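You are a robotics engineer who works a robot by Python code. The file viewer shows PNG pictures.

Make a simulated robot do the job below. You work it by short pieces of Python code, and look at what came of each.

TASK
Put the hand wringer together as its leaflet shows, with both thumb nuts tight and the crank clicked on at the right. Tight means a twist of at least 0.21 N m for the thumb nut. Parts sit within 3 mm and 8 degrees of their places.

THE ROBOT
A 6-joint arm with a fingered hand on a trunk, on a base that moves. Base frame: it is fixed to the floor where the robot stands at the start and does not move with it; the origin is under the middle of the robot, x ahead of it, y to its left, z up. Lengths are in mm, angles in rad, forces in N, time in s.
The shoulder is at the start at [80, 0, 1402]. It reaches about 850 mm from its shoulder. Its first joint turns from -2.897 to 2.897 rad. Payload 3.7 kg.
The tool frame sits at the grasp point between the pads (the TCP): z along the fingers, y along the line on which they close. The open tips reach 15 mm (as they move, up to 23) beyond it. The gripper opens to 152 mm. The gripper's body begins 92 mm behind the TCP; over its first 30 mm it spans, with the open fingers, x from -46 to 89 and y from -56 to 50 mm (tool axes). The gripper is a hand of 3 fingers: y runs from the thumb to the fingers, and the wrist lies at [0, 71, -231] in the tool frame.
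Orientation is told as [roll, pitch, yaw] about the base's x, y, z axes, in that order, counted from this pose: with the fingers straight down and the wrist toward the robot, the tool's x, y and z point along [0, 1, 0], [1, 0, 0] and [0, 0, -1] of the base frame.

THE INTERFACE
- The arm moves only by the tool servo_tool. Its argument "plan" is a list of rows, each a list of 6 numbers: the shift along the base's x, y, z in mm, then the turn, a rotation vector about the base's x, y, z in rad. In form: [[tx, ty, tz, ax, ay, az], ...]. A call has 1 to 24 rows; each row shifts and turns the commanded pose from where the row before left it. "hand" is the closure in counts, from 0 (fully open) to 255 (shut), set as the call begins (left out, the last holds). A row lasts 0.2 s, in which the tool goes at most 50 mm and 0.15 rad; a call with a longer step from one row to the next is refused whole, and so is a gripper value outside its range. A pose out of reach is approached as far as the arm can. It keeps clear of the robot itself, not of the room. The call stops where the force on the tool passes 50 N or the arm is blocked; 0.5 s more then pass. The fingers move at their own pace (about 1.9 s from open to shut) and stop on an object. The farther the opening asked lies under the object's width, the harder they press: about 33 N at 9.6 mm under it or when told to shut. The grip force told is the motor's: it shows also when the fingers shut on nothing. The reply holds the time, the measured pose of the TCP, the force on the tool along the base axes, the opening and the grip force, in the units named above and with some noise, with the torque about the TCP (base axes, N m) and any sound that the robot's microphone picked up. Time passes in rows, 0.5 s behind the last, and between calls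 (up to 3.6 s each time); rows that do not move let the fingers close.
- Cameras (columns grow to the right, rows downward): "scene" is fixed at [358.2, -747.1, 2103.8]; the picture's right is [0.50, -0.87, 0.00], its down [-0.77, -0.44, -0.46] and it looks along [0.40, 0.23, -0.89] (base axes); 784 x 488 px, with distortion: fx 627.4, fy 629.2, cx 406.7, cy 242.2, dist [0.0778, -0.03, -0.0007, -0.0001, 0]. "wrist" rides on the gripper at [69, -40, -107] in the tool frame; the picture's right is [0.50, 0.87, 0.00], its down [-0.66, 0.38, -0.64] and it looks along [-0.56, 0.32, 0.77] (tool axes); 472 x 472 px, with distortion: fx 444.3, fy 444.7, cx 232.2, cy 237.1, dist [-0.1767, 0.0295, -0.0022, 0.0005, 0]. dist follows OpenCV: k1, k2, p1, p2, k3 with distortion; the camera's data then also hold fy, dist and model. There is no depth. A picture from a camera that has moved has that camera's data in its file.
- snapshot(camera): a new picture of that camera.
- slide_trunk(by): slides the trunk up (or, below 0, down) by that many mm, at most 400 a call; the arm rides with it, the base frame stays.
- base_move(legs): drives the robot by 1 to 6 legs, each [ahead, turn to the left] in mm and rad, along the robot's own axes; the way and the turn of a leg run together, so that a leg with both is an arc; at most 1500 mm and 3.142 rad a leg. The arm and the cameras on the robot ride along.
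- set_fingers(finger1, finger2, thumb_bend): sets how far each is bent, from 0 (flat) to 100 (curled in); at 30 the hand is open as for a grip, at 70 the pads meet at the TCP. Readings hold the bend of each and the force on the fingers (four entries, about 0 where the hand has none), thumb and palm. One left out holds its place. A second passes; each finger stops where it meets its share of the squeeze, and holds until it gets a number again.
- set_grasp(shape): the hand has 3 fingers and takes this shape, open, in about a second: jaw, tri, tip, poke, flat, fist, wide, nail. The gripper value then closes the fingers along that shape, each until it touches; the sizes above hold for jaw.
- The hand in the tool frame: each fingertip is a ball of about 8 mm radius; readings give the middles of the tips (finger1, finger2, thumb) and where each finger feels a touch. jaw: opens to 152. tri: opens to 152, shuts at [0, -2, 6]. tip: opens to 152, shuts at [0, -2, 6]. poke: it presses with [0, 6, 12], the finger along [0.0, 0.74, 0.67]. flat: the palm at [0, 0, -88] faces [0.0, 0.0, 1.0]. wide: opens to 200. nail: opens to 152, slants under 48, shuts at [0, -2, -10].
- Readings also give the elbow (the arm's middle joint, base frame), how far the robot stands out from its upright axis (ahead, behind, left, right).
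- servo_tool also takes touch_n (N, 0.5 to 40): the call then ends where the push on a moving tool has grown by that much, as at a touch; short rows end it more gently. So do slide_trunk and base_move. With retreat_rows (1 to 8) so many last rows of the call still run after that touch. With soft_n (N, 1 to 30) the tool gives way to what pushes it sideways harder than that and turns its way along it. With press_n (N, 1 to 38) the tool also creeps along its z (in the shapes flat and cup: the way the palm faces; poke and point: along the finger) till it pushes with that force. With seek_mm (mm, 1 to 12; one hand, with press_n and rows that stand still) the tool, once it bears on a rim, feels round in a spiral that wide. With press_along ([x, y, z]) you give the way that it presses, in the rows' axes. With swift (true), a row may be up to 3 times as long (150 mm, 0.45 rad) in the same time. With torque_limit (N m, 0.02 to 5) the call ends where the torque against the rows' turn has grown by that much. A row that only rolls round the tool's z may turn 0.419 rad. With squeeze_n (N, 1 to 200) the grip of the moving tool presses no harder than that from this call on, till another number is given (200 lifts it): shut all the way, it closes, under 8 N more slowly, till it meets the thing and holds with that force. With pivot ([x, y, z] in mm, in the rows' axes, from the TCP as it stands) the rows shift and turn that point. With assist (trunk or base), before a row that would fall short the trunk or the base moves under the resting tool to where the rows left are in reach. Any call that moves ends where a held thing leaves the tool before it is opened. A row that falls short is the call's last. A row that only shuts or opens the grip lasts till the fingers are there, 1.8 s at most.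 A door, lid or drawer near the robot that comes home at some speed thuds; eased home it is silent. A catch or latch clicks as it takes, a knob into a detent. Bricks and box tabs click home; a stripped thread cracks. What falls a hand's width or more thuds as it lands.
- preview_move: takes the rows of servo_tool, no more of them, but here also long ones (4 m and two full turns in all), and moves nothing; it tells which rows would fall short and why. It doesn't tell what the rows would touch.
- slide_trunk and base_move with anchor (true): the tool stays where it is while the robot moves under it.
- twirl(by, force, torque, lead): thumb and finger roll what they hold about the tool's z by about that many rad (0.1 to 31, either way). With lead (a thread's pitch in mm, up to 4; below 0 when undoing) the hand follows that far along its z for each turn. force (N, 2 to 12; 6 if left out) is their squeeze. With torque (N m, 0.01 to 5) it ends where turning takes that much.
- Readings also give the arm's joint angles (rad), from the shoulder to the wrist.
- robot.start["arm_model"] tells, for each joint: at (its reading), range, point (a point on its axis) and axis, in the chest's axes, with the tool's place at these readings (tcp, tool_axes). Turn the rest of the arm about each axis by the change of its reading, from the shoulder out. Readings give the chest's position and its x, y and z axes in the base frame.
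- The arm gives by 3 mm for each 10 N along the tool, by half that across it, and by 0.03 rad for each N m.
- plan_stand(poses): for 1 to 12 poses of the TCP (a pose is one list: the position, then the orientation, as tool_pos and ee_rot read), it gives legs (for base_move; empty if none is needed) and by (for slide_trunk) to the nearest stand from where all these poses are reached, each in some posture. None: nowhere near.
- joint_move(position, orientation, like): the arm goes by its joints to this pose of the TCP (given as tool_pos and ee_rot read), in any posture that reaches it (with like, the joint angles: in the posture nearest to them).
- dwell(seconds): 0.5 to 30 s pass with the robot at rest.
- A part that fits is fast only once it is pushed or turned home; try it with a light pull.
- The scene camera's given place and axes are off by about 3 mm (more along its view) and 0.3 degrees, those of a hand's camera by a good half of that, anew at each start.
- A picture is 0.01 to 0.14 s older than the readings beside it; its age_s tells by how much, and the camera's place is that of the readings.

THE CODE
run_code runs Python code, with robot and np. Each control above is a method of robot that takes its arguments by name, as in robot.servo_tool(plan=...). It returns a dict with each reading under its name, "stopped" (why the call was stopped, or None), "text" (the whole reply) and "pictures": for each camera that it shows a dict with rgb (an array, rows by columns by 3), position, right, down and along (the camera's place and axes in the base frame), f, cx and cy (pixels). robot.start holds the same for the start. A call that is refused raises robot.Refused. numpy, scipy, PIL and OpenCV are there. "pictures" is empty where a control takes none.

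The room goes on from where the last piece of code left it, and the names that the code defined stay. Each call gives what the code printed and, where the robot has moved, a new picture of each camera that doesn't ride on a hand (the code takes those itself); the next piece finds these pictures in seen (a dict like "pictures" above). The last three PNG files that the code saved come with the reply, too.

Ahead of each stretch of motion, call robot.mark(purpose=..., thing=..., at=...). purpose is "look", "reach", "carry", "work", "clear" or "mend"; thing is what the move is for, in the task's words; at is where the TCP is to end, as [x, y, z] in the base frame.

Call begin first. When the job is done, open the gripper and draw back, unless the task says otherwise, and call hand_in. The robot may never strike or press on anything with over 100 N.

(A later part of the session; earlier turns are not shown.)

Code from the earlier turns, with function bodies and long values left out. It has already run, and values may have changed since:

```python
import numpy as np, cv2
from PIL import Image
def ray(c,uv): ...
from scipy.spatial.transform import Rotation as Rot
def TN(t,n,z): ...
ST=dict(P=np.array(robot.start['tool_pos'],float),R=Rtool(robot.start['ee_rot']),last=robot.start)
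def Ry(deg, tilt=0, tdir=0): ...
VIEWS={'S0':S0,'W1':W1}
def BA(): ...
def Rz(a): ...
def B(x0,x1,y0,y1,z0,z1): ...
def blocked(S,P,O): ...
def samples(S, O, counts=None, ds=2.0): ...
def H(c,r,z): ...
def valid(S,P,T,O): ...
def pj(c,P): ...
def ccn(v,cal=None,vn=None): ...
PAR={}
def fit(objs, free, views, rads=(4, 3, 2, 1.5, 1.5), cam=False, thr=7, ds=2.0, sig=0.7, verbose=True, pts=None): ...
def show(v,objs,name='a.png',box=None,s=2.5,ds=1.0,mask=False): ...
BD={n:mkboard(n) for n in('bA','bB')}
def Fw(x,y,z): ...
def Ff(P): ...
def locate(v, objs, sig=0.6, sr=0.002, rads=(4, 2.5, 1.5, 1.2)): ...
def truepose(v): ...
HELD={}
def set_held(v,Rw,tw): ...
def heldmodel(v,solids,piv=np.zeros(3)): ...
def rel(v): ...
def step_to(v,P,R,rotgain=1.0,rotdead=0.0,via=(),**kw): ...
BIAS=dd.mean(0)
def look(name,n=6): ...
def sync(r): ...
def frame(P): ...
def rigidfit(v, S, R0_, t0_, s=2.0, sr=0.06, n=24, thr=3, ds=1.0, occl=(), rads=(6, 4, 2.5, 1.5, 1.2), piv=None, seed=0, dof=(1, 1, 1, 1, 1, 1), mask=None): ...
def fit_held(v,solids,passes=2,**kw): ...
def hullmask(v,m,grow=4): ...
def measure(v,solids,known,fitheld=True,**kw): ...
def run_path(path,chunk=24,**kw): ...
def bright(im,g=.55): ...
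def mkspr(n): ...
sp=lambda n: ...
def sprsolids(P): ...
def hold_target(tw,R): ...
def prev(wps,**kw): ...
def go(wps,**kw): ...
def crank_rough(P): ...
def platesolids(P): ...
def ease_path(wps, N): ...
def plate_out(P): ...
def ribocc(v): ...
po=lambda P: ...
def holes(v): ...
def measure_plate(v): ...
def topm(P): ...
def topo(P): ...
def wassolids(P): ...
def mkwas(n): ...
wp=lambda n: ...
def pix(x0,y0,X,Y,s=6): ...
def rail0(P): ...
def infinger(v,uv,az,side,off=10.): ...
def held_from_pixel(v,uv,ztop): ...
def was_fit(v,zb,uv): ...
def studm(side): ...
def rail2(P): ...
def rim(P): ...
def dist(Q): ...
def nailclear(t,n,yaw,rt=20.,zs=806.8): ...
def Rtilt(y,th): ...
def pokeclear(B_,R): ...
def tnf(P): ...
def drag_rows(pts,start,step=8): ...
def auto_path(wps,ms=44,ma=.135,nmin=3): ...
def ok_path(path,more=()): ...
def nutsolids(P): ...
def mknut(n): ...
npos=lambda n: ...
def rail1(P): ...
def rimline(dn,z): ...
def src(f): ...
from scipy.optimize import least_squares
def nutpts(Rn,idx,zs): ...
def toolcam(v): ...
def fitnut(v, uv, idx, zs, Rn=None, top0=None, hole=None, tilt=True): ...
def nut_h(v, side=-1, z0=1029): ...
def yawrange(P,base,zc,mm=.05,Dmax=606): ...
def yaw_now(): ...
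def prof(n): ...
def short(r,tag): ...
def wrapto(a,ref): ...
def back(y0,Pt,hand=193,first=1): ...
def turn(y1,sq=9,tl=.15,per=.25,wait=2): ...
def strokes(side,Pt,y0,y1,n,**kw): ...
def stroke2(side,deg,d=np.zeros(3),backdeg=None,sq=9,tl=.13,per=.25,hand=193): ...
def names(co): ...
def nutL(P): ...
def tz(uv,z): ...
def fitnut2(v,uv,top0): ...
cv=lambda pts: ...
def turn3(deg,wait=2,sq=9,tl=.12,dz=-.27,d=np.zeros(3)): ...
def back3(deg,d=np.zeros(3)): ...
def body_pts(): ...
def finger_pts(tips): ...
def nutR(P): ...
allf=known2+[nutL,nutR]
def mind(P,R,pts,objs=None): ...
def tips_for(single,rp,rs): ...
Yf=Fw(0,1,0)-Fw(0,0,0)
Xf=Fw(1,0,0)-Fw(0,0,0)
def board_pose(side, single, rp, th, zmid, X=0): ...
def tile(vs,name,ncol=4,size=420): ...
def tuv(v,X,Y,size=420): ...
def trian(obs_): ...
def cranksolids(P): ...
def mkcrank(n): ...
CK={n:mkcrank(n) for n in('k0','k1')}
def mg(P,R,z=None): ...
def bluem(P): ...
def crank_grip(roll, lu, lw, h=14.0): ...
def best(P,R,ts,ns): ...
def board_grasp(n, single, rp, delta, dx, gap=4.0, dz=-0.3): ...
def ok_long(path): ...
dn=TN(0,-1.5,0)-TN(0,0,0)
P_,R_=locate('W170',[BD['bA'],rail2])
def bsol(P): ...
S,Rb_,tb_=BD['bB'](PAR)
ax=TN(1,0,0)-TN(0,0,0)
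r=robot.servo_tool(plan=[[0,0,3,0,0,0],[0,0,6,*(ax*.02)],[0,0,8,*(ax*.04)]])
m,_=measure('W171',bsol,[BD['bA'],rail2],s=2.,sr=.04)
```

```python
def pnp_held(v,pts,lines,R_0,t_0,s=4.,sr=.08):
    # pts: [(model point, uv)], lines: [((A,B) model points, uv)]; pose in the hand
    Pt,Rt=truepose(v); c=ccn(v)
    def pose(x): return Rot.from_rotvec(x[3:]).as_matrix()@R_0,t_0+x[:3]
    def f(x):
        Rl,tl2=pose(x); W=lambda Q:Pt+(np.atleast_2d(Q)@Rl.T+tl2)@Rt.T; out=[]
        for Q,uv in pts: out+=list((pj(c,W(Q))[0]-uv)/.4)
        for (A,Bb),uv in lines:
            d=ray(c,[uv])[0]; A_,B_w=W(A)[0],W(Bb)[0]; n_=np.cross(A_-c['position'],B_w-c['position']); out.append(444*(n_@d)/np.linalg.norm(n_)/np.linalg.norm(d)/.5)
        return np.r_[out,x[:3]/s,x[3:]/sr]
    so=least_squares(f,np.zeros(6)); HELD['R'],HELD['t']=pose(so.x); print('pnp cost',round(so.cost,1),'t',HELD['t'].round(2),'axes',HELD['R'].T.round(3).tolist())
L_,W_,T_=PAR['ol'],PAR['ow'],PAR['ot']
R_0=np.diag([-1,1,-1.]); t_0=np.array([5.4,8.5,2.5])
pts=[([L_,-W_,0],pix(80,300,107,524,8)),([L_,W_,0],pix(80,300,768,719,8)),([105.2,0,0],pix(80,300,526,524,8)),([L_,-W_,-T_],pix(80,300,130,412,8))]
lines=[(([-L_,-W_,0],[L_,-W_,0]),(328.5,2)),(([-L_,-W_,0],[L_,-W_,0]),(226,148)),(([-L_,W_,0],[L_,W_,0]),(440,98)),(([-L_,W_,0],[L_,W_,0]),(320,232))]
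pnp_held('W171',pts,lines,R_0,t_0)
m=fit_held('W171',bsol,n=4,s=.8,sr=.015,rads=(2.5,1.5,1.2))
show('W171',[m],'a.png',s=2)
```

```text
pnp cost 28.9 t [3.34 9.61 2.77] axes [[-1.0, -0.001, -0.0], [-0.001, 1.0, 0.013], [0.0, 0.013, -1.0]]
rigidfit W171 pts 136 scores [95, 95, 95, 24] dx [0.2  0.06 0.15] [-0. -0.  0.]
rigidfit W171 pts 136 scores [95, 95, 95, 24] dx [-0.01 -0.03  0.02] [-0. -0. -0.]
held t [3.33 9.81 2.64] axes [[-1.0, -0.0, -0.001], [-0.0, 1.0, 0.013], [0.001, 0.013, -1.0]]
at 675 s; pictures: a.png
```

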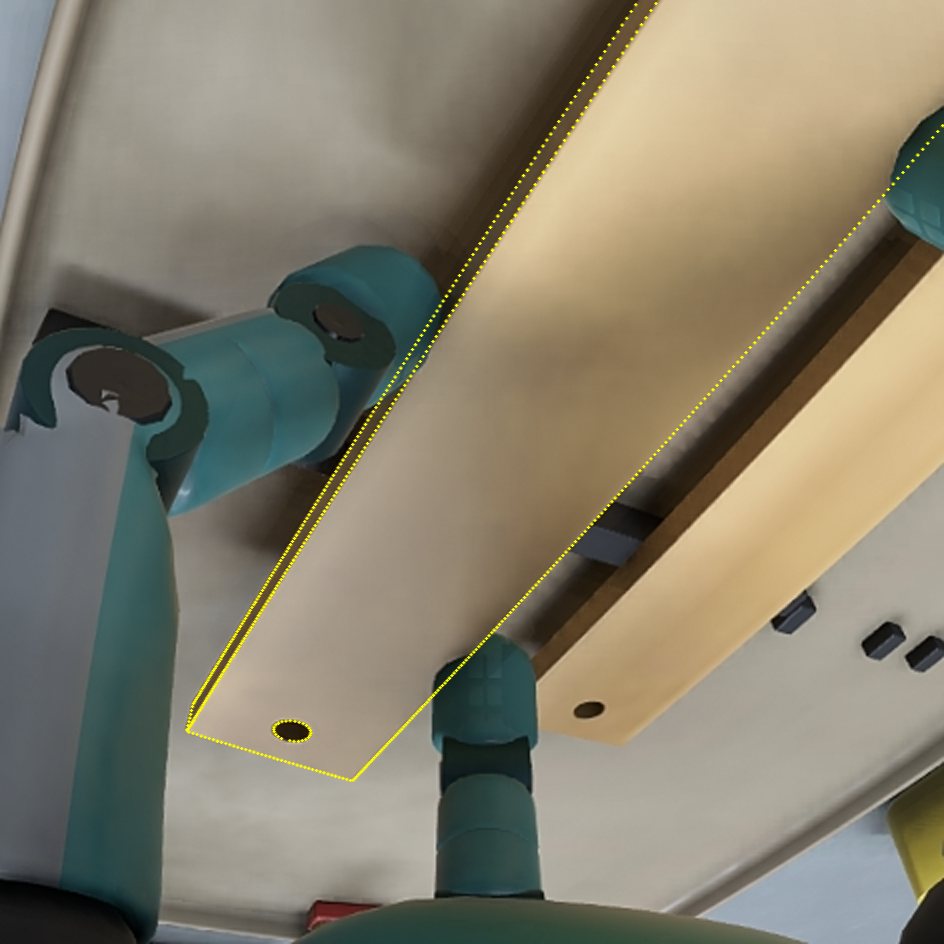

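```python
def board_target(side,th,zmid,X=0,Y=0):
    # hand pose that puts the held board's middle over the pins, hand leaning outward by th
    single='th' if side>0 else 'f1'; P,R,_=board_pose(side,single,68,th,zmid)
    bx=R@HELD['R'][:,0]; bx*=np.sign(bx@Xf); R=Rot.from_rotvec(np.cross(bx,Xf)).as_matrix()@R
    mid=HELD['t']+HELD['R']@[0,0,-3.7]
    return Fw(X,side*63.2+Y,zmid)-R@mid,R
def board_pts():
    return [(HELD['t']+HELD['R']@[x_,y_,z_],0.) for x_ in np.linspace(-118.3,118.3,25) for y_ in(-21,21) for z_ in(0,-7.4)]+[(HELD['t']+HELD['R']@[x_,0,-7.4],0.) for x_ in(-118.3,118.3)]
tipsN=ST['last']['fingertips']
for th in (9,10,11,12,13):
    print(th,[(round(mind(*board_target(1,th,z_),body_pts())[0],1),round(mind(*board_target(1,th,z_),finger_pts(tipsN))[0],1)) for z_ in(915,905,896.5)])
sync(ST['last'])
Pf,Rf=board_target(1,11,915.5)
tl5=lambda a_:Rot.from_rotvec(-np.radians(a_)*Xf).as_matrix()
wps=[(TN(195,655,878),Ry(-32,10,0)),(TN(285,700,912),Ry(-98,4,0)),(TN(400,748,932),Ry(-163)),(Fw(-150,118,938),tl5(7)@Ry(-174.2)),(Pf+Xf*-30+Yf*24+[0,0,10],Rf),(Pf,Rf)]
path=auto_path(wps,ms=40,ma=.13); print(len(path))
print(ok_long(path+[board_target(1,11,896)])); print([mg(*p)[:5] for p in path])
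ob=allf+[CK['k1'],BD['bA']]
print([int(mind(P,R,board_pts(),ob)[0]) for P,R in path]); print([int(mind(P,R,body_pts()+finger_pts(tipsN),ob)[0]) for P,R in path])
```

```text
9 [(np.float64(10.9), np.float64(1.2)), (np.float64(4.3), np.float64(2.8)), (np.float64(1.6), np.float64(4.1))]
10 [(np.float64(12.0), np.float64(1.5)), (np.float64(6.1), np.float64(3.3)), (np.float64(3.5), np.float64(4.4))]
11 [(np.float64(13.3), np.float64(1.9)), (np.float64(8.0), np.float64(3.8)), (np.float64(5.4), np.float64(4.7))]
12 [(np.float64(14.7), np.float64(2.3)), (np.float64(9.8), np.float64(4.3)), (np.float64(7.3), np.float64(4.9))]
13 [(np.float64(16.1), np.float64(2.6)), (np.float64(11.5), np.float64(4.9)), (np.float64(9.3), np.float64(5.2))]
37
True
['m0.06', 'm0.06', 'm0.06', 'm0.07', 'm0.10', 'm0.13', 'm0.15', 'm0.17', 'm0.20', 'm0.23', 'm0.26', 'm0.29', 'm0.33', 'm0.37', 'm0.40', 'm0.44', 'm0.49', 'm0.54', 'm0.59', 'm0.64', 'm0.69', 'm0.70', 'm0.61', 'm0.53', 'm0.46', 'm0.41', 'm0.38', 'm0.38', 'm0.39', 'm0.43', 'm0.48', 'm0.54', 'm0.61', 'm0.68', 'm0.74', 'm0.77', 'm0.78']
[34, 30, 31, 38, 45, 50, 53, 56, 59, 62, 64, 67, 69, 71, 73, 75, 78, 80, 83, 83, 71, 62, 56, 52, 52, 52, 44, 41, 39, 36, 34, 32, 29, 24, 18, 8, 3]
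[24, 24, 26, 32, 40, 47, 51, 55, 58, 61, 62, 62, 62, 63, 65, 67, 69, 72, 77, 74, 64, 56, 50, 46, 45, 47, 53, 48, 33, 29, 33, 31, 27, 11, 2, 5, 1]
at 675 s; pictures: scene
```

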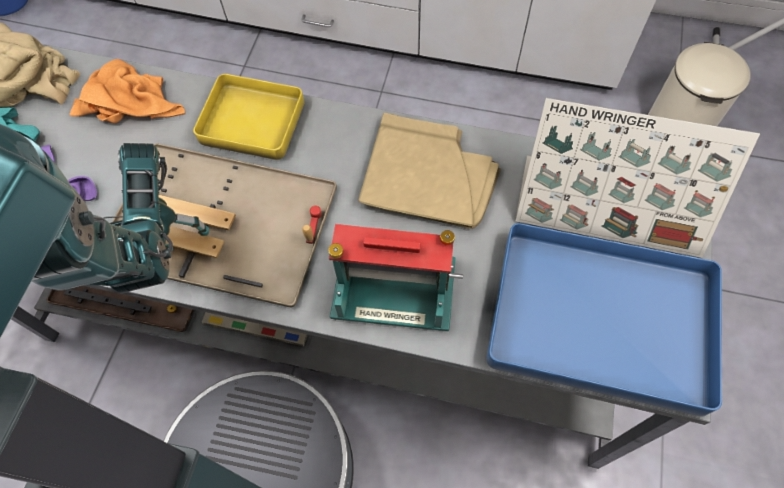

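```python
Pf,Rf=board_target(1,12,915)
wps=[(TN(195,655,878),Ry(-32,10,0)),(TN(285,700,912),Ry(-98,4,0)),(TN(400,748,932),Ry(-163)),(Fw(-150,120,936),tl5(7)@Ry(-174.2)),(Pf+Xf*-18+Yf*32+[0,0,7],Rf),(Pf+Yf*8,Rf)]
path=auto_path(wps,ms=40,ma=.13); print(len(path))
print([int(mind(P,R,board_pts(),ob)[0]) for P,R in path][-8:],[int(mind(P,R,body_pts()+finger_pts(tipsN),ob)[0]) for P,R in path][-8:])
if ok_long(path):
    r=run_path(path); print(r['text'])
    look('W172'); PAR.update({'h%d'%i:0 for i in range(6)}); m=heldmodel('W172',bsol); hullmask('W172',m,6); P_,R_=locate('W172',allf); VIEWS['W172'].pop('mask')
    show('W172',[frame,topm,m],'a.png',s=2)
```

```text
37
[36, 35, 34, 31, 25, 19, 16, 11] [29, 37, 37, 28, 21, 15, 10, 10]
  row 24 err [-1.   1.1 -1.3] F [0.4, 0.0, 0.0] fingers [6.2, 6.1, 0.0, 0.0, 12.3, 0.0] [[62.2, 29.8, 6.3], [-61.3, 29.9, 4.9], [0.5, -11.9, 8.9]]
  row 48 err [-2.9  0.1 -0. ] F [-0.7, -0.2, -1.0] fingers [6.1, 6.0, 0.1, 0.0, 12.3, 0.0] [[61.7, 29.9, 5.8], [-62.1, 30.0, 5.6], [0.4, -12.1, 8.9]]
clock: 683.3
tool_pos: [894.4, -414.9, 919.2]
ee_rot: [-0.001, -0.211, -2.729]
ft_force: [-0.7, -0.2, -1.0]
ft_torque: [0.01, -0.04, -0.03]
finger_gap: 66.9
gripper_force: 12.2
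shape: fingers
bend: [37.0, 37.0, 68.0]
finger forces: [6.1, 6.0, 0.1, 0.0, 12.3, 0.0]
fingertips: [[63.0, 35.8, 6.8], [-62.8, 36.1, 4.7], [0.3, -18.2, 9.0]]
touch: [[61.7, 29.9, 5.8], [-62.1, 30.0, 5.6], [0.4, -12.1, 8.9]]
joint angles: [0.745, 0.572, 0.0, 0.953, 0.386, -1.215, 2.215]
elbow: [642.1, -313.1, 1207.6]
joints allow a turn about the tool's z of: [0.524, -0.524]
trunk travel left (down, up): [-834.0, 6.0]
robot x, y, heading: [368.6, -244.6, 0.305]
stands out: [544.0, 268.0, 304.0, 408.0]
chest position: [369.7, -246.3, 1472.9]
chest axes: [[0.953, 0.3029, 0.0], [-0.3029, 0.953, 0.0001], [0.0001, -0.0001, 1.0]]
locate W172 259 0.21 [-0.4005  1.4443 -1.8734  0.0004  0.005  -0.0026]
at 683 s; pictures: scene, a.png
```

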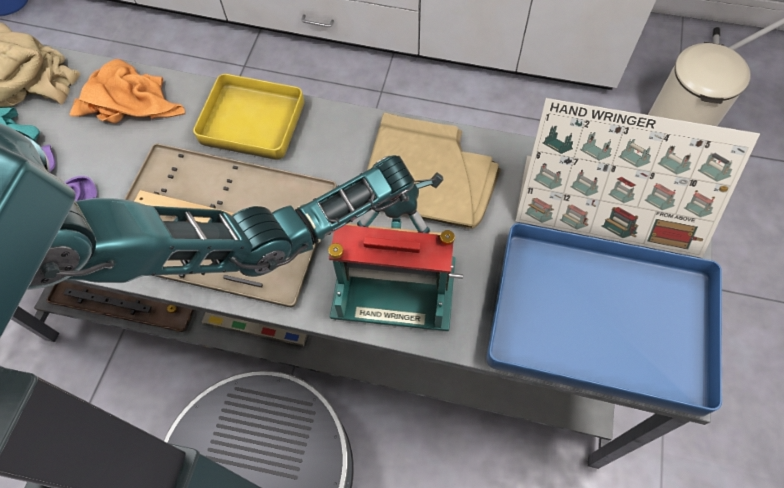

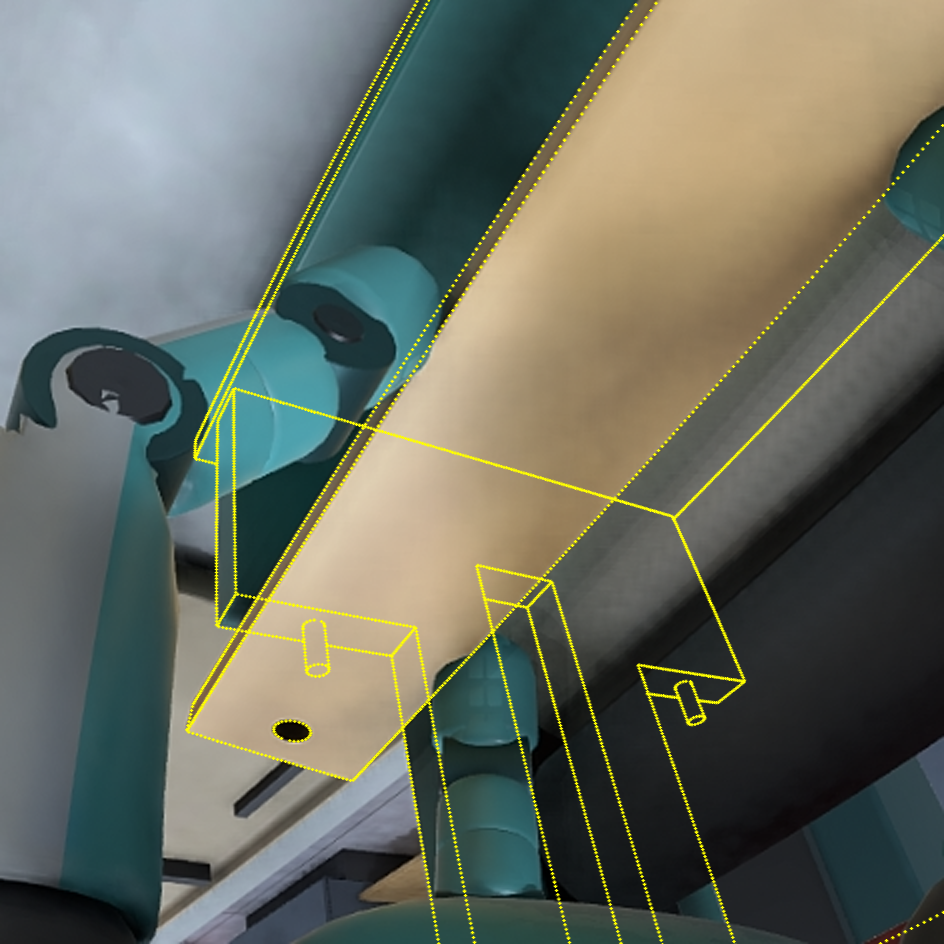

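```python
def showvis(v,objs,name,box=None,s=2,g=.55,extra=()):
    # overlay with hidden lines removed, on a brightened picture
    p=VIEWS[v]; c=ccn(v); rgb=(255*(p['rgb']/255.)**g).astype(np.uint8); x0,y0=(box[0],box[1]) if box else (0,0)
    if box: rgb=rgb[box[1]:box[3],box[0]:box[2]]
    im=cv2.resize(rgb,None,fx=s,fy=s,interpolation=cv2.INTER_CUBIC); act=[m(PAR) for m in objs]
    for k,(S,R,t) in enumerate(act):
        O=R.T@(c['position']-t); P,T,cn=samples(S,O,None,2.); ok=valid(S,P,T,O); Pw=P@R.T+t
        for k2,(S2,R2,t2) in enumerate(act):
            if k2!=k: ok&=~blocked(S2,(Pw-t2)@R2,R2.T@(c['position']-t2))
        for u in (pj(c,Pw[ok])-[x0,y0]+.5)*s-.5:
            if abs(u[0])<5000 and abs(u[1])<5000: cv2.circle(im,(int(round(u[0]*4)),int(round(u[1]*4))),4,(255,0,0),-1,cv2.LINE_AA,2)
    if name: Image.fromarray(im).save(name)
    return im
showvis('W172',allf+[m],'a.png',s=3)
def holes(v):
    Pt,Rt=truepose(v); hs=sorted([Ff(Pt+Rt@(HELD['t']+HELD['R']@[s_*105.2,0,-7.4])).round(2) for s_ in(-1,1)],key=lambda a:a[0]); print('hole bottoms',hs); return hs
holes('W172'); print(Ff(np.array(ST['last']['tool_pos'])+BIAS),Ff(P_))
```

```text
hole bottoms [array([-108.04,   68.14,  910.01]), array([102.36,  68.55, 908.99])]
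[ -4.54110586  79.46179365 919.15551759] [ -6.16267456  79.9623924  917.25429102]
at 683 s; pictures: a.png
```

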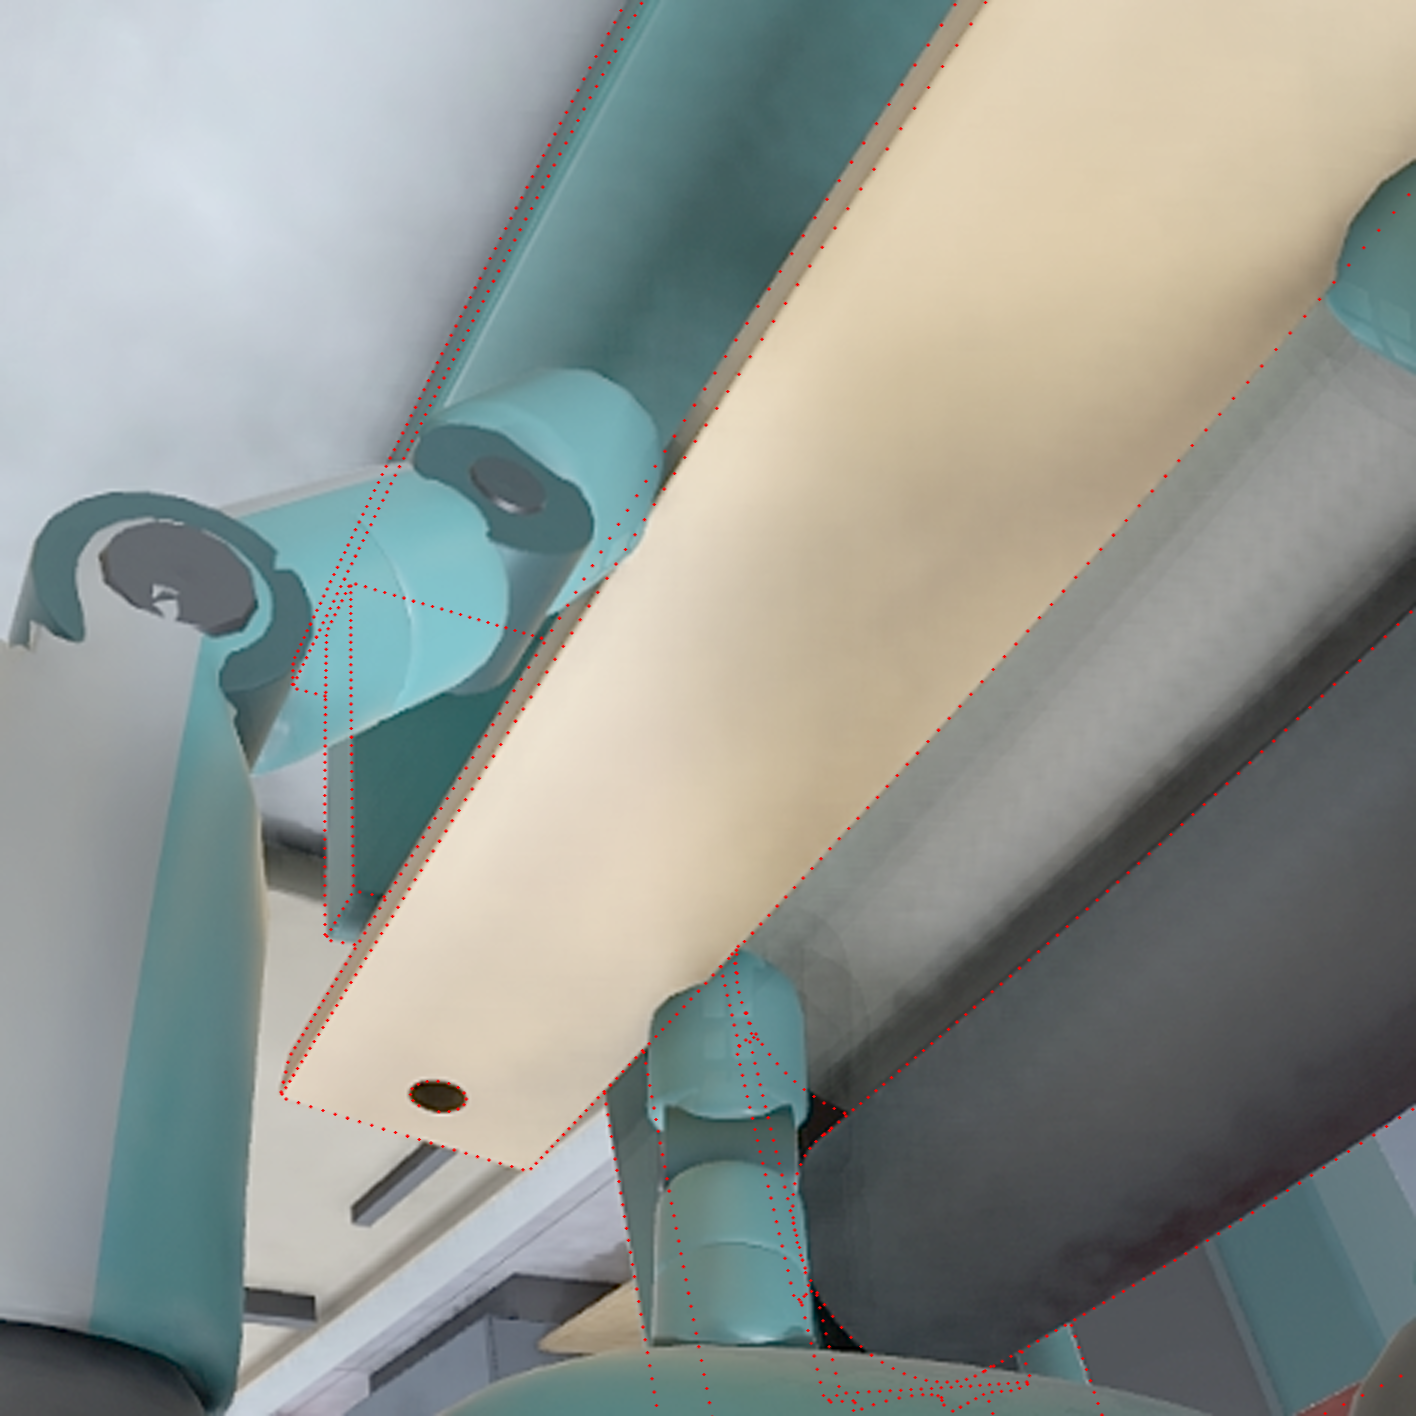

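```python
def board_move(v,side,zb,Yb=63.0,gain=1.,**kw):
    Pt,Rt=truepose(v); bx=Rt@HELD['R'][:,0]; bx*=np.sign(bx@Xf); dR=Rot.from_rotvec(np.cross(bx,Xf)*gain).as_matrix(); R=dR@Rt
    c0=HELD['t']+HELD['R']@[0,0,-7.4]; cur=Pt+Rt@c0; tgt=Fw(0,side*Yb,zb); tgt=cur+(tgt-cur)*[gain,gain,1]
    return step_to(v,tgt-R@c0,R,**kw)
r=board_move('W172',1,904.5,step=4)
def bview(v,objs=None):
    look(v); PAR.update({'h%d'%i:0 for i in range(6)}); m=heldmodel(v,bsol); hullmask(v,m,6); P_,R_=locate(v,objs or allf); VIEWS[v].pop('mask'); holes(v); print('kin',Ff(np.array(ST['last']['tool_pos'])+BIAS).round(1),'vis',Ff(P_).round(1)); return m
m=bview('W173'); showvis('W173',allf+[m],'a.png',s=2.5)
```

```text
stopped: None | clock=684.2 tool_pos=[893.3, -417.5, 914.6] ee_rot=[-0.001, -0.213, -2.731] ft_force=[-0.2, -0.3, -1.2] ft_torque=[0.04, 0.02, 0.01] finger_gap=66.9 gripper_force=11.6 bend=[37.0, 37.0, 68.0] finger forces=[6.2, 6.0, 0.0, 0.0, 12.3, 0.0] fingertips=[[63.0, 35.8, 6.8], [-62.8, 36.1, 4.7], [0.3, -18.2, 9.0]] joint angles=[0.756, 0.571, 0.0, 0.939, 0.391, -1.206, 2.199]
    touch : [[61.7, 30.0, 5.8], [-62.2, 29.4, 6.0], [-0.4, -11.8, 9.4]]
    joints allow a turn about the tool's z of : [0.524, -0.524]
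    chest [369.8, -246.4, 1472.9] elbow [640.6, -315.7, 1205.4] base [368.6, -244.6, 0.305]
    meas-cmd [1.8 1.  2.4] [ 0.002 -0.001  0.004]
locate W173 188 0.08 [-0.5052  0.148  -0.5986 -0.0008  0.0009 -0.0005]
hole bottoms [array([-104.73,   64.27,  906.06]), array([105.67,  65.01, 905.53])]
kin [ -2.6  77.4 914.6] vis [ -2.9  76.2 913.6]
at 684 s; pictures: scene, a.png
```

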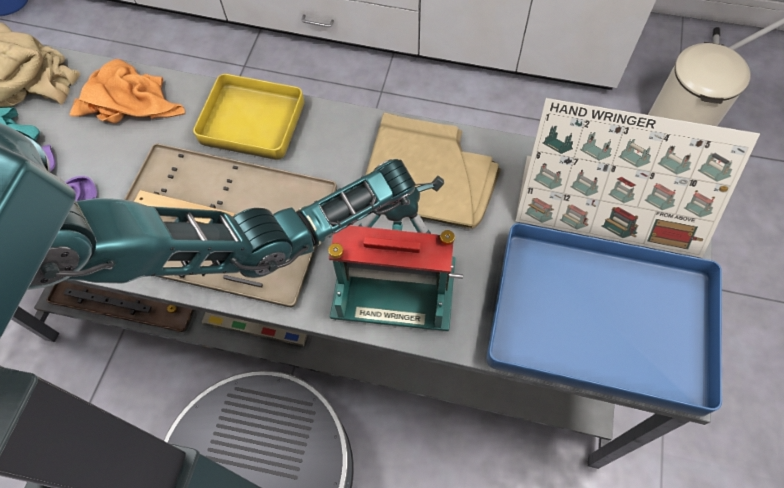

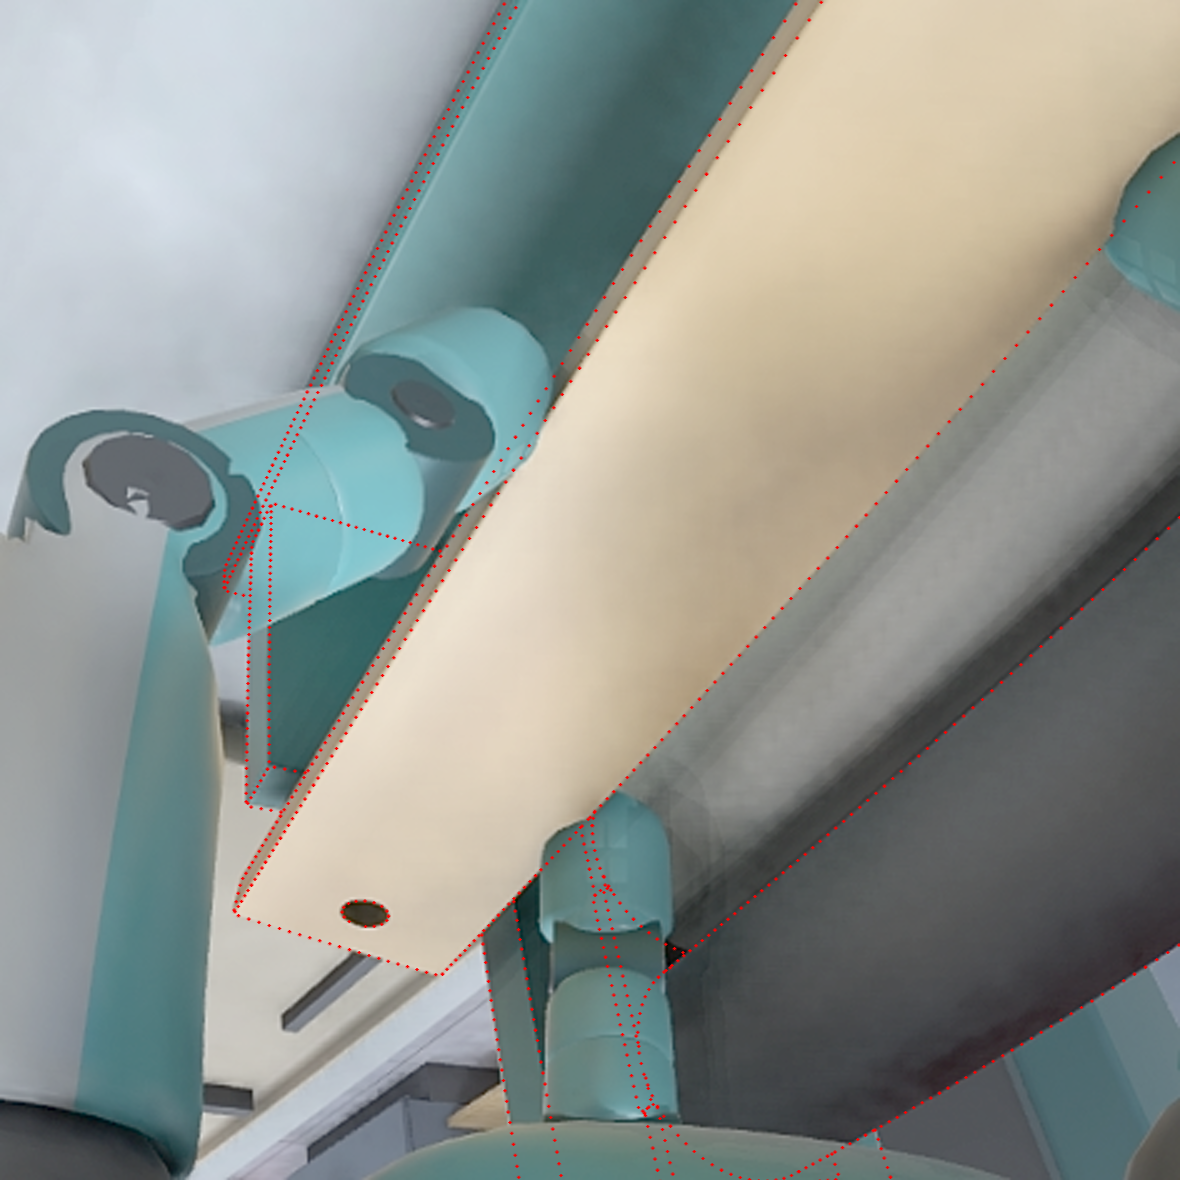

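```python
d=Fw(-.3,-1.6,0)-Fw(0,0,0)
rows=[[d[0],d[1],-1.0,0,0,-.003],[0,0,-1.,0,0,0]]+[[0,0,-1.5,0,0,0]]*7
r=robot.servo_tool(plan=rows,touch_n=2.3); sync(r); print(r['text'])
m=bview('W174'); showvis('W174',allf+[m],'a.png',s=2.5)
```

```text
clock: 685.8
tool_pos: [890.3, -419.1, 909.6]
ee_rot: [-0.001, -0.213, -2.731]
ft_force: [-0.4, 1.6, -1.0]
ft_torque: [0.02, -0.01, -0.02]
finger_gap: 66.7
gripper_force: 12.7
shape: fingers
bend: [37.0, 37.0, 68.0]
finger forces: [6.4, 5.9, 0.0, 0.1, 12.7, 0.0]
fingertips: [[63.0, 35.8, 6.8], [-62.8, 36.1, 4.7], [0.3, -18.2, 9.0]]
touch: [[62.4, 29.5, 5.1], [-62.7, 30.5, 4.3], [-0.5, -11.9, 8.7]]
joint angles: [0.757, 0.571, 0.0, 0.923, 0.393, -1.189, 2.192]
elbow: [640.7, -315.6, 1204.6]
joints allow a turn about the tool's z of: [0.524, -0.524]
trunk travel left (down, up): [-834.0, 6.0]
robot x, y, heading: [368.6, -244.6, 0.305]
stands out: [538.0, 268.0, 304.0, 410.0]
chest position: [369.5, -245.8, 1472.8]
chest axes: [[0.953, 0.303, 0.0], [-0.303, 0.953, -0.0002], [0.0, 0.0002, 1.0]]
stopped in row 6: the force on the tool changed by as much as was asked; the commanded pose now lies on the row's line, as far along as the tool got
locate W174 225 0.27 [-0.7651  1.7329 -2.5906 -0.      0.0041 -0.0024]
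hole bottoms [array([-106.52,   62.33,  900.83]), array([103.88,  62.47, 900.01])]
kin [ -2.3  74.  909.6] vis [ -4.6  74.  908.2]
at 686 s; pictures: scene, a.png
```

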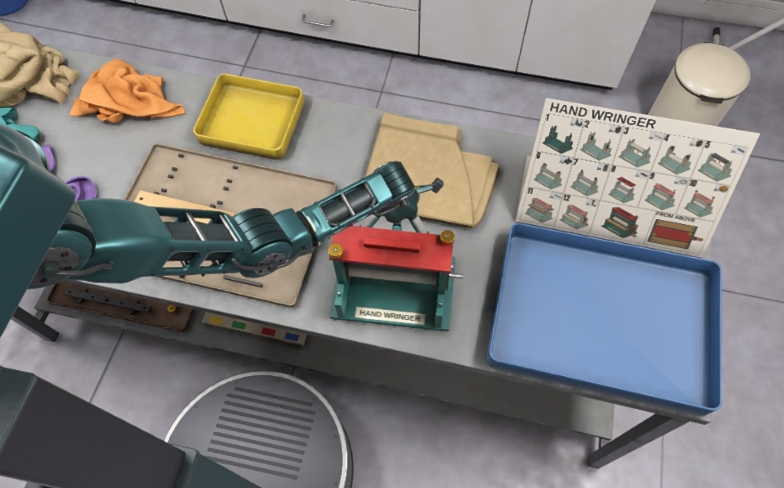

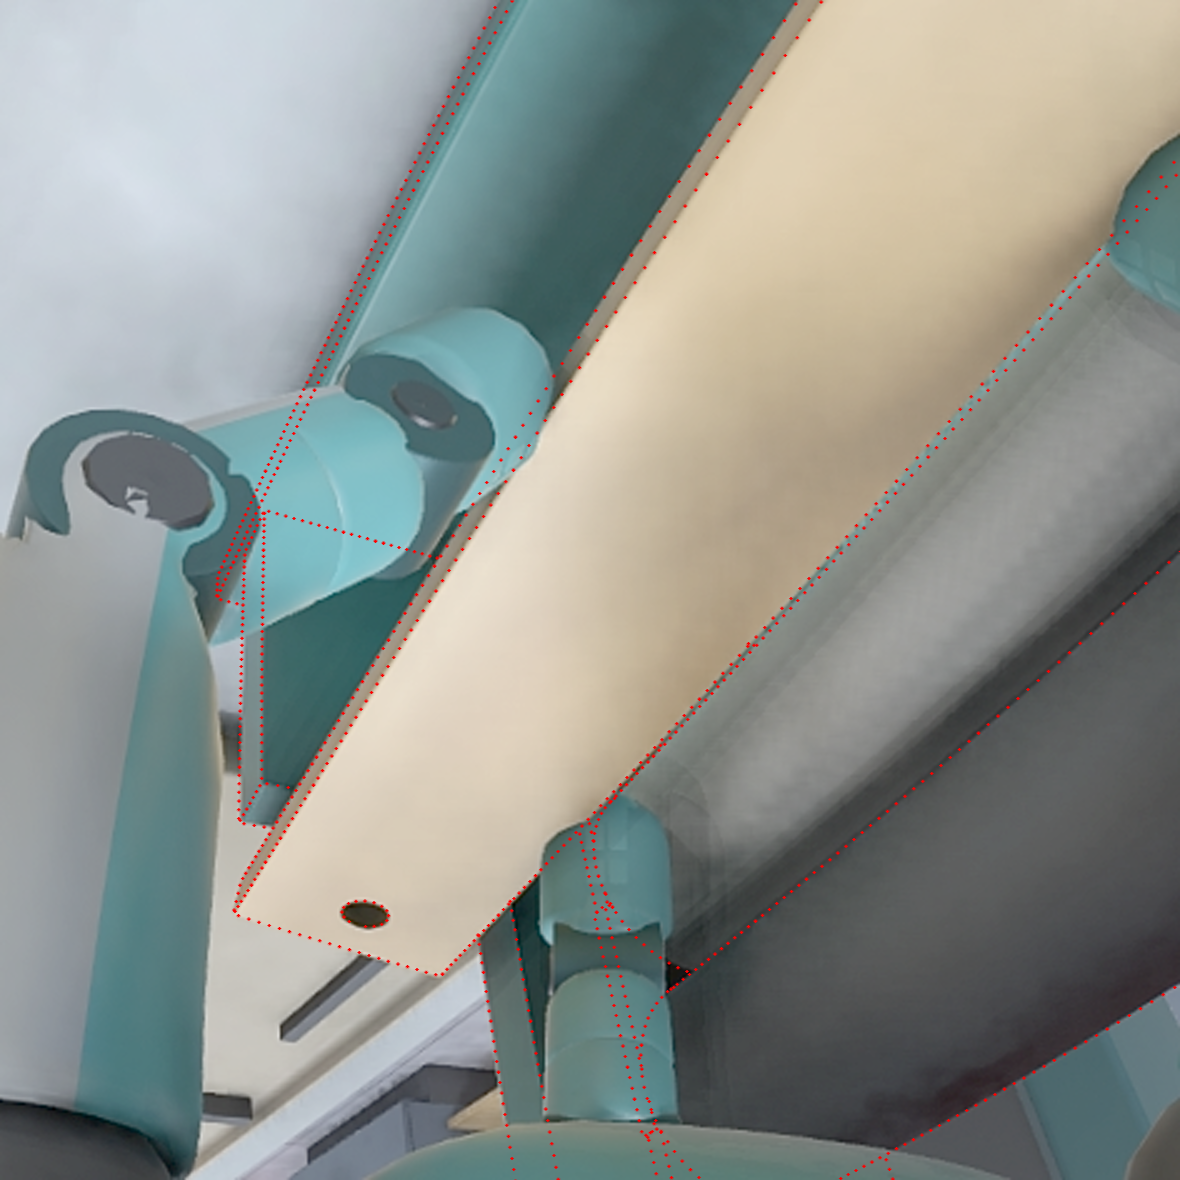

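```python
d=Fw(-.9,.5,0)-Fw(0,0,0)
rows=[[d[0],d[1],-1.0,0,0,0]]+[[0,0,-1.5,0,0,0]]*6
r=robot.servo_tool(plan=rows,touch_n=3); sync(r); print(r['text'])
m=bview('W175'); showvis('W175',allf+[m],'a.png',s=2.5)
```

```text
clock: 687.7
tool_pos: [889.9, -417.8, 903.5]
ee_rot: [0.0, -0.212, -2.733]
ft_force: [-2.7, -0.7, 0.2]
ft_torque: [0.0, -0.02, -0.06]
finger_gap: 67.1
gripper_force: 13.0
shape: fingers
bend: [37.0, 37.0, 68.0]
finger forces: [7.7, 6.8, 0.1, 0.0, 12.0, 0.1]
fingertips: [[62.1, 35.6, 4.7], [-62.8, 36.1, 4.7], [0.4, -16.7, 9.5]]
touch: [[61.7, 30.0, 4.8], [-61.6, 30.3, 5.1], [0.1, -11.8, 8.6]]
joint angles: [0.754, 0.578, 0.0, 0.881, 0.396, -1.157, 2.182]
elbow: [642.7, -316.9, 1209.1]
joints allow a turn about the tool's z of: [0.524, -0.524]
trunk travel left (down, up): [-834.0, 6.0]
robot x, y, heading: [368.6, -244.6, 0.305]
stands out: [538.0, 268.0, 304.0, 410.0]
chest position: [368.9, -246.4, 1472.8]
chest axes: [[0.9531, 0.3028, 0.0005], [-0.3028, 0.9531, 0.0], [-0.0005, -0.0002, 1.0]]
stopped in row 7: the force on the tool changed by as much as was asked; the commanded pose now lies on the row's line, as far along as the tool got
locate W175 266 0.18 [-0.7232  1.4079 -1.0746 -0.0009  0.0021 -0.0028]
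hole bottoms [array([-106.83,   62.4 ,  894.24]), array([103.57,  62.15, 894.01])]
kin [ -3.7  74.2 903.5] vis [ -4.9  73.9 901.9]
at 688 s; pictures: scene, a.png
```

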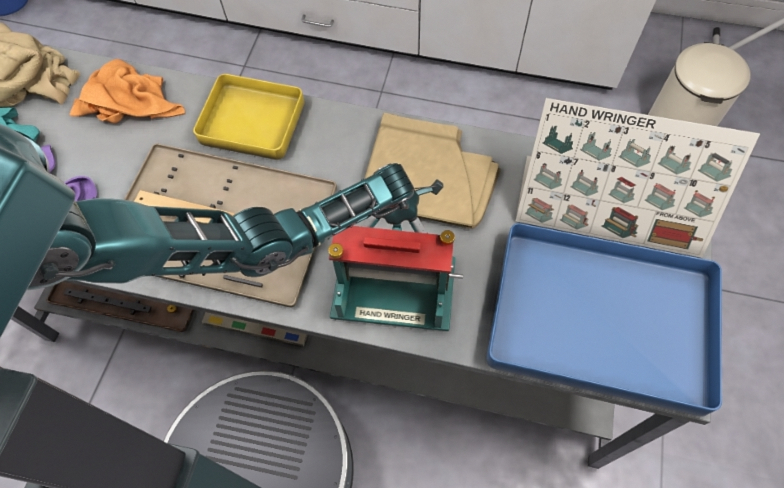

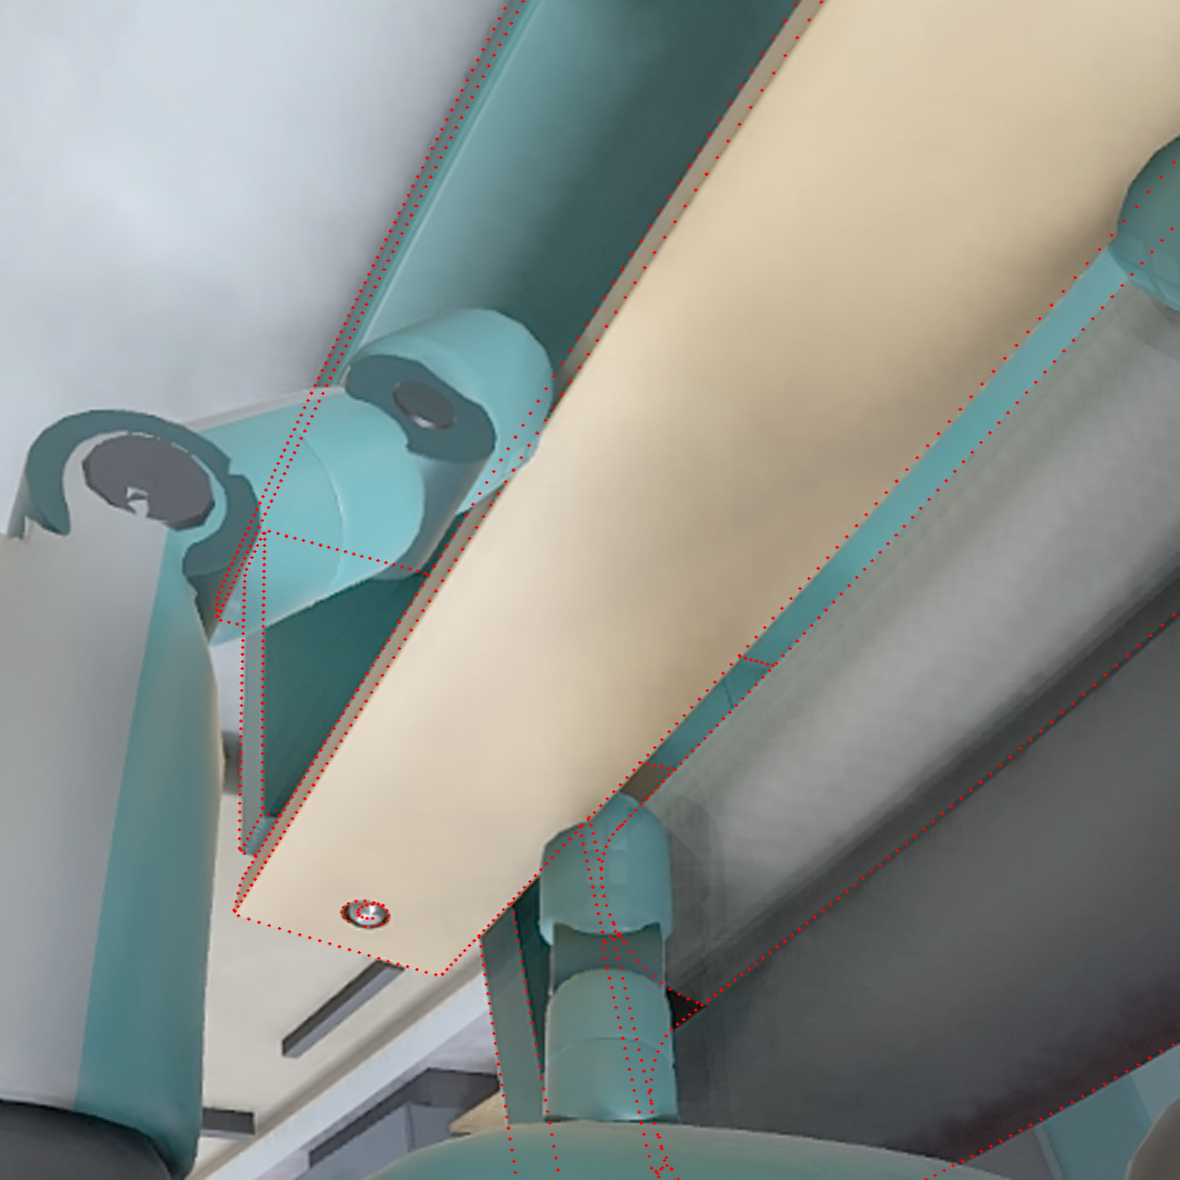

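```python
robot.mark(purpose='clear',thing='wooden board',at=Fw(0,100,945).tolist())
r=robot.set_fingers(finger1=35,finger2=35,thumb_bend=56); sync(r); print(r['text'])
look('W176')
PAR.update(bKdx=0.,bKdy=0.,bKz=896.4,bKa=0.,bFdx=0.,bFdy=0.,bFz=896.4,bFa=0.)
def mkplaced(n,side):
    def m(P): return bsol(P),Rz(P['fa']+P[n+'a']),Fw(P[n+'dx'],side*P['py']+P[n+'dy'],P[n+'z'])
    return m
bK=mkplaced('bK',1); bF=mkplaced('bF',-1)
P_,R_=locate('W176',allf+[bK]); showvis('W176',allf+[bK],'a.png',s=2.5)
```

```text
clock: 688.7
tool_pos: [890.3, -417.6, 903.5]
ee_rot: [-0.002, -0.212, -2.731]
ft_force: [-2.6, -1.1, 0.2]
mean force: [-1.93, -0.73, 0.49]
ft_torque: [0.01, -0.01, 0.04]
finger_gap: 79.3
gripper_force: 1.2
shape: fingers
bend: [35.0, 35.0, 59.0]
finger forces: [1.1, 1.2, 0.1, 0.0, 0.0, 0.1]
fingertips: [[65.2, 38.0, 5.5], [-63.7, 37.0, 5.0], [0.0, -29.7, 6.8]]
touch: [[64.3, 31.1, 3.6], [-64.6, 29.7, 5.0], -]
joint angles: [0.754, 0.578, 0.0, 0.881, 0.396, -1.157, 2.18]
elbow: [642.7, -316.9, 1209.1]
trunk travel left (down, up): [-834.0, 6.0]
robot x, y, heading: [368.6, -244.6, 0.305]
stands out: [539.0, 268.0, 304.0, 410.0]
chest position: [369.1, -246.5, 1472.8]
chest axes: [[0.953, 0.303, 0.0005], [-0.303, 0.953, 0.0001], [-0.0004, -0.0003, 1.0]]
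locate W176 450 0.18 [ 0.618   1.3068 -1.186  -0.0028  0.0059 -0.0017]
at 689 s; pictures: scene, a.png
```

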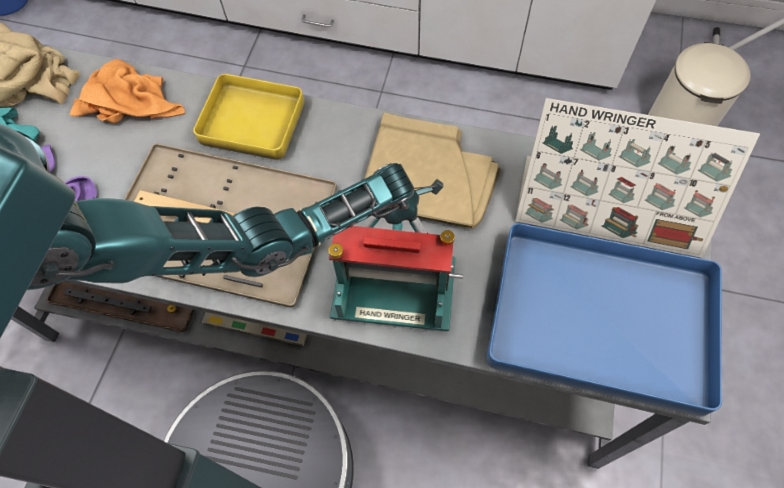

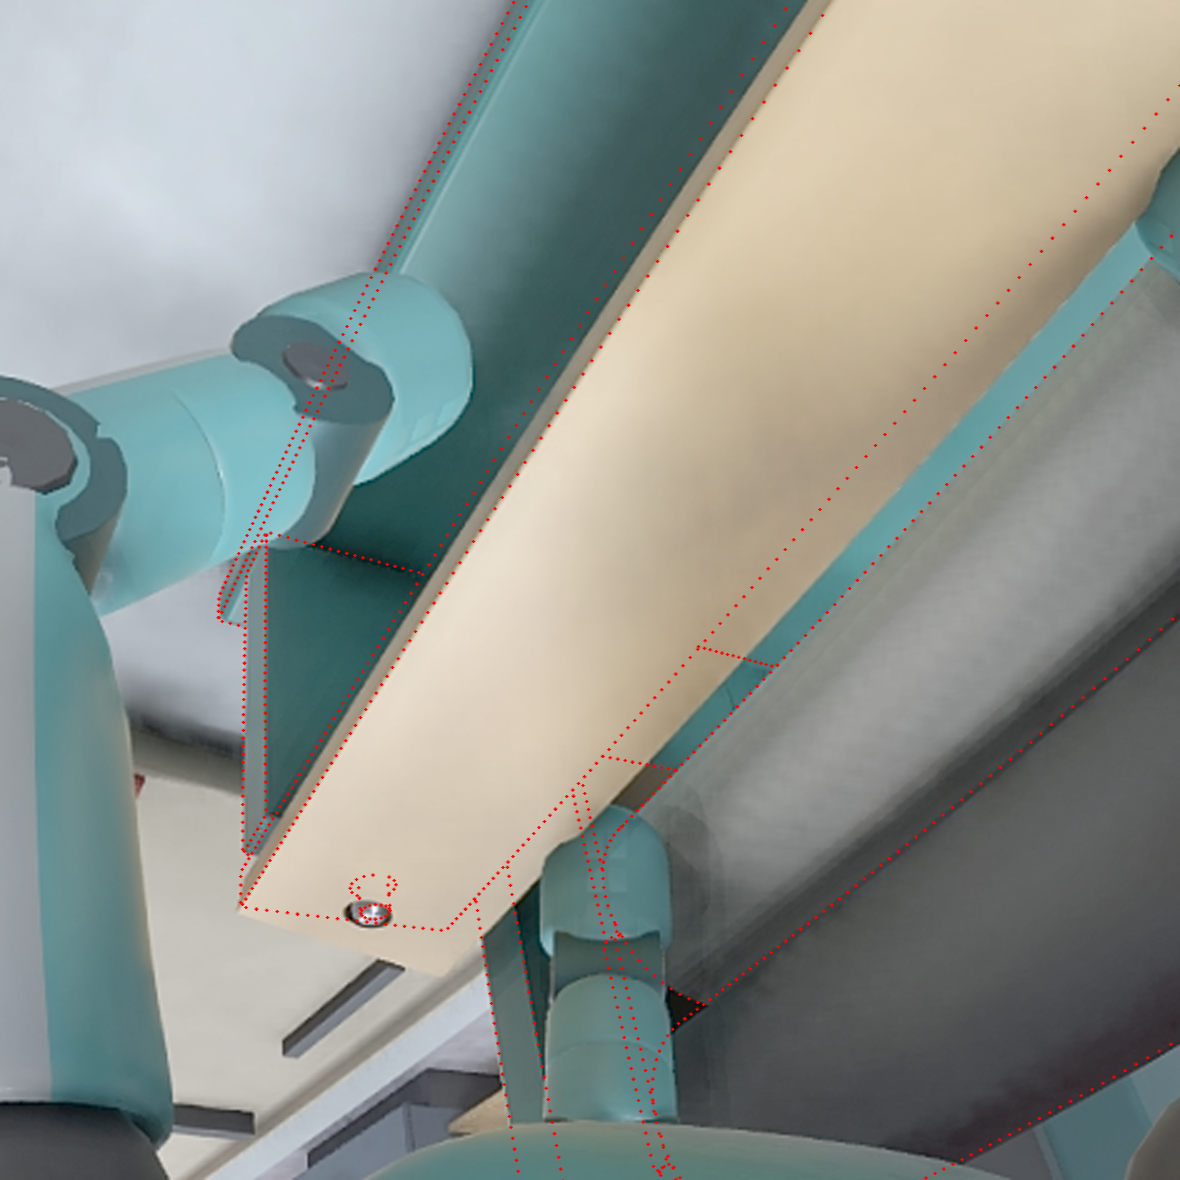

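```python
r=robot.set_fingers(finger1=31.5,finger2=31.5); sync(r); print(r['text'])
look('W177')
P_,R_=locate('W177',allf+[bK]); showvis('W177',allf+[bK],'a.png',s=2.5)
print(mind(P_,R_,finger_pts(r['fingertips'])))
```

```text
clock: 689.6
tool_pos: [890.3, -417.4, 903.5]
ee_rot: [-0.002, -0.212, -2.731]
ft_force: [-2.1, -0.7, 0.9]
mean force: [-2.18, -1.1, 0.53]
ft_torque: [0.0, 0.0, 0.03]
finger_gap: 87.0
gripper_force: 0.9
shape: fingers
bend: [34.0, 35.0, 56.0]
finger forces: [0.7, 1.2, 0.0, 0.1, 0.0, 0.0]
fingertips: [[66.5, 37.6, 7.7], [-63.3, 37.2, 7.2], [-0.5, -40.3, 8.3]]
touch: [[65.5, 31.0, 6.3], [-65.2, 29.8, 6.3], -]
joint angles: [0.754, 0.578, 0.0, 0.881, 0.398, -1.157, 2.18]
elbow: [642.7, -316.9, 1209.1]
trunk travel left (down, up): [-834.0, 6.0]
robot x, y, heading: [368.6, -244.6, 0.305]
stands out: [539.0, 268.0, 304.0, 410.0]
chest position: [369.2, -246.4, 1472.8]
chest axes: [[0.953, 0.3029, 0.0003], [-0.3029, 0.953, 0.0001], [-0.0003, -0.0002, 1.0]]
locate W177 408 0.21 [-0.6314  0.7102 -0.8573 -0.0003  0.0016 -0.0047]
(np.float64(3.621161440172445), array([70.52166237, 39.87390233,  0.869     ]))
at 690 s; pictures: scene, a.png
```

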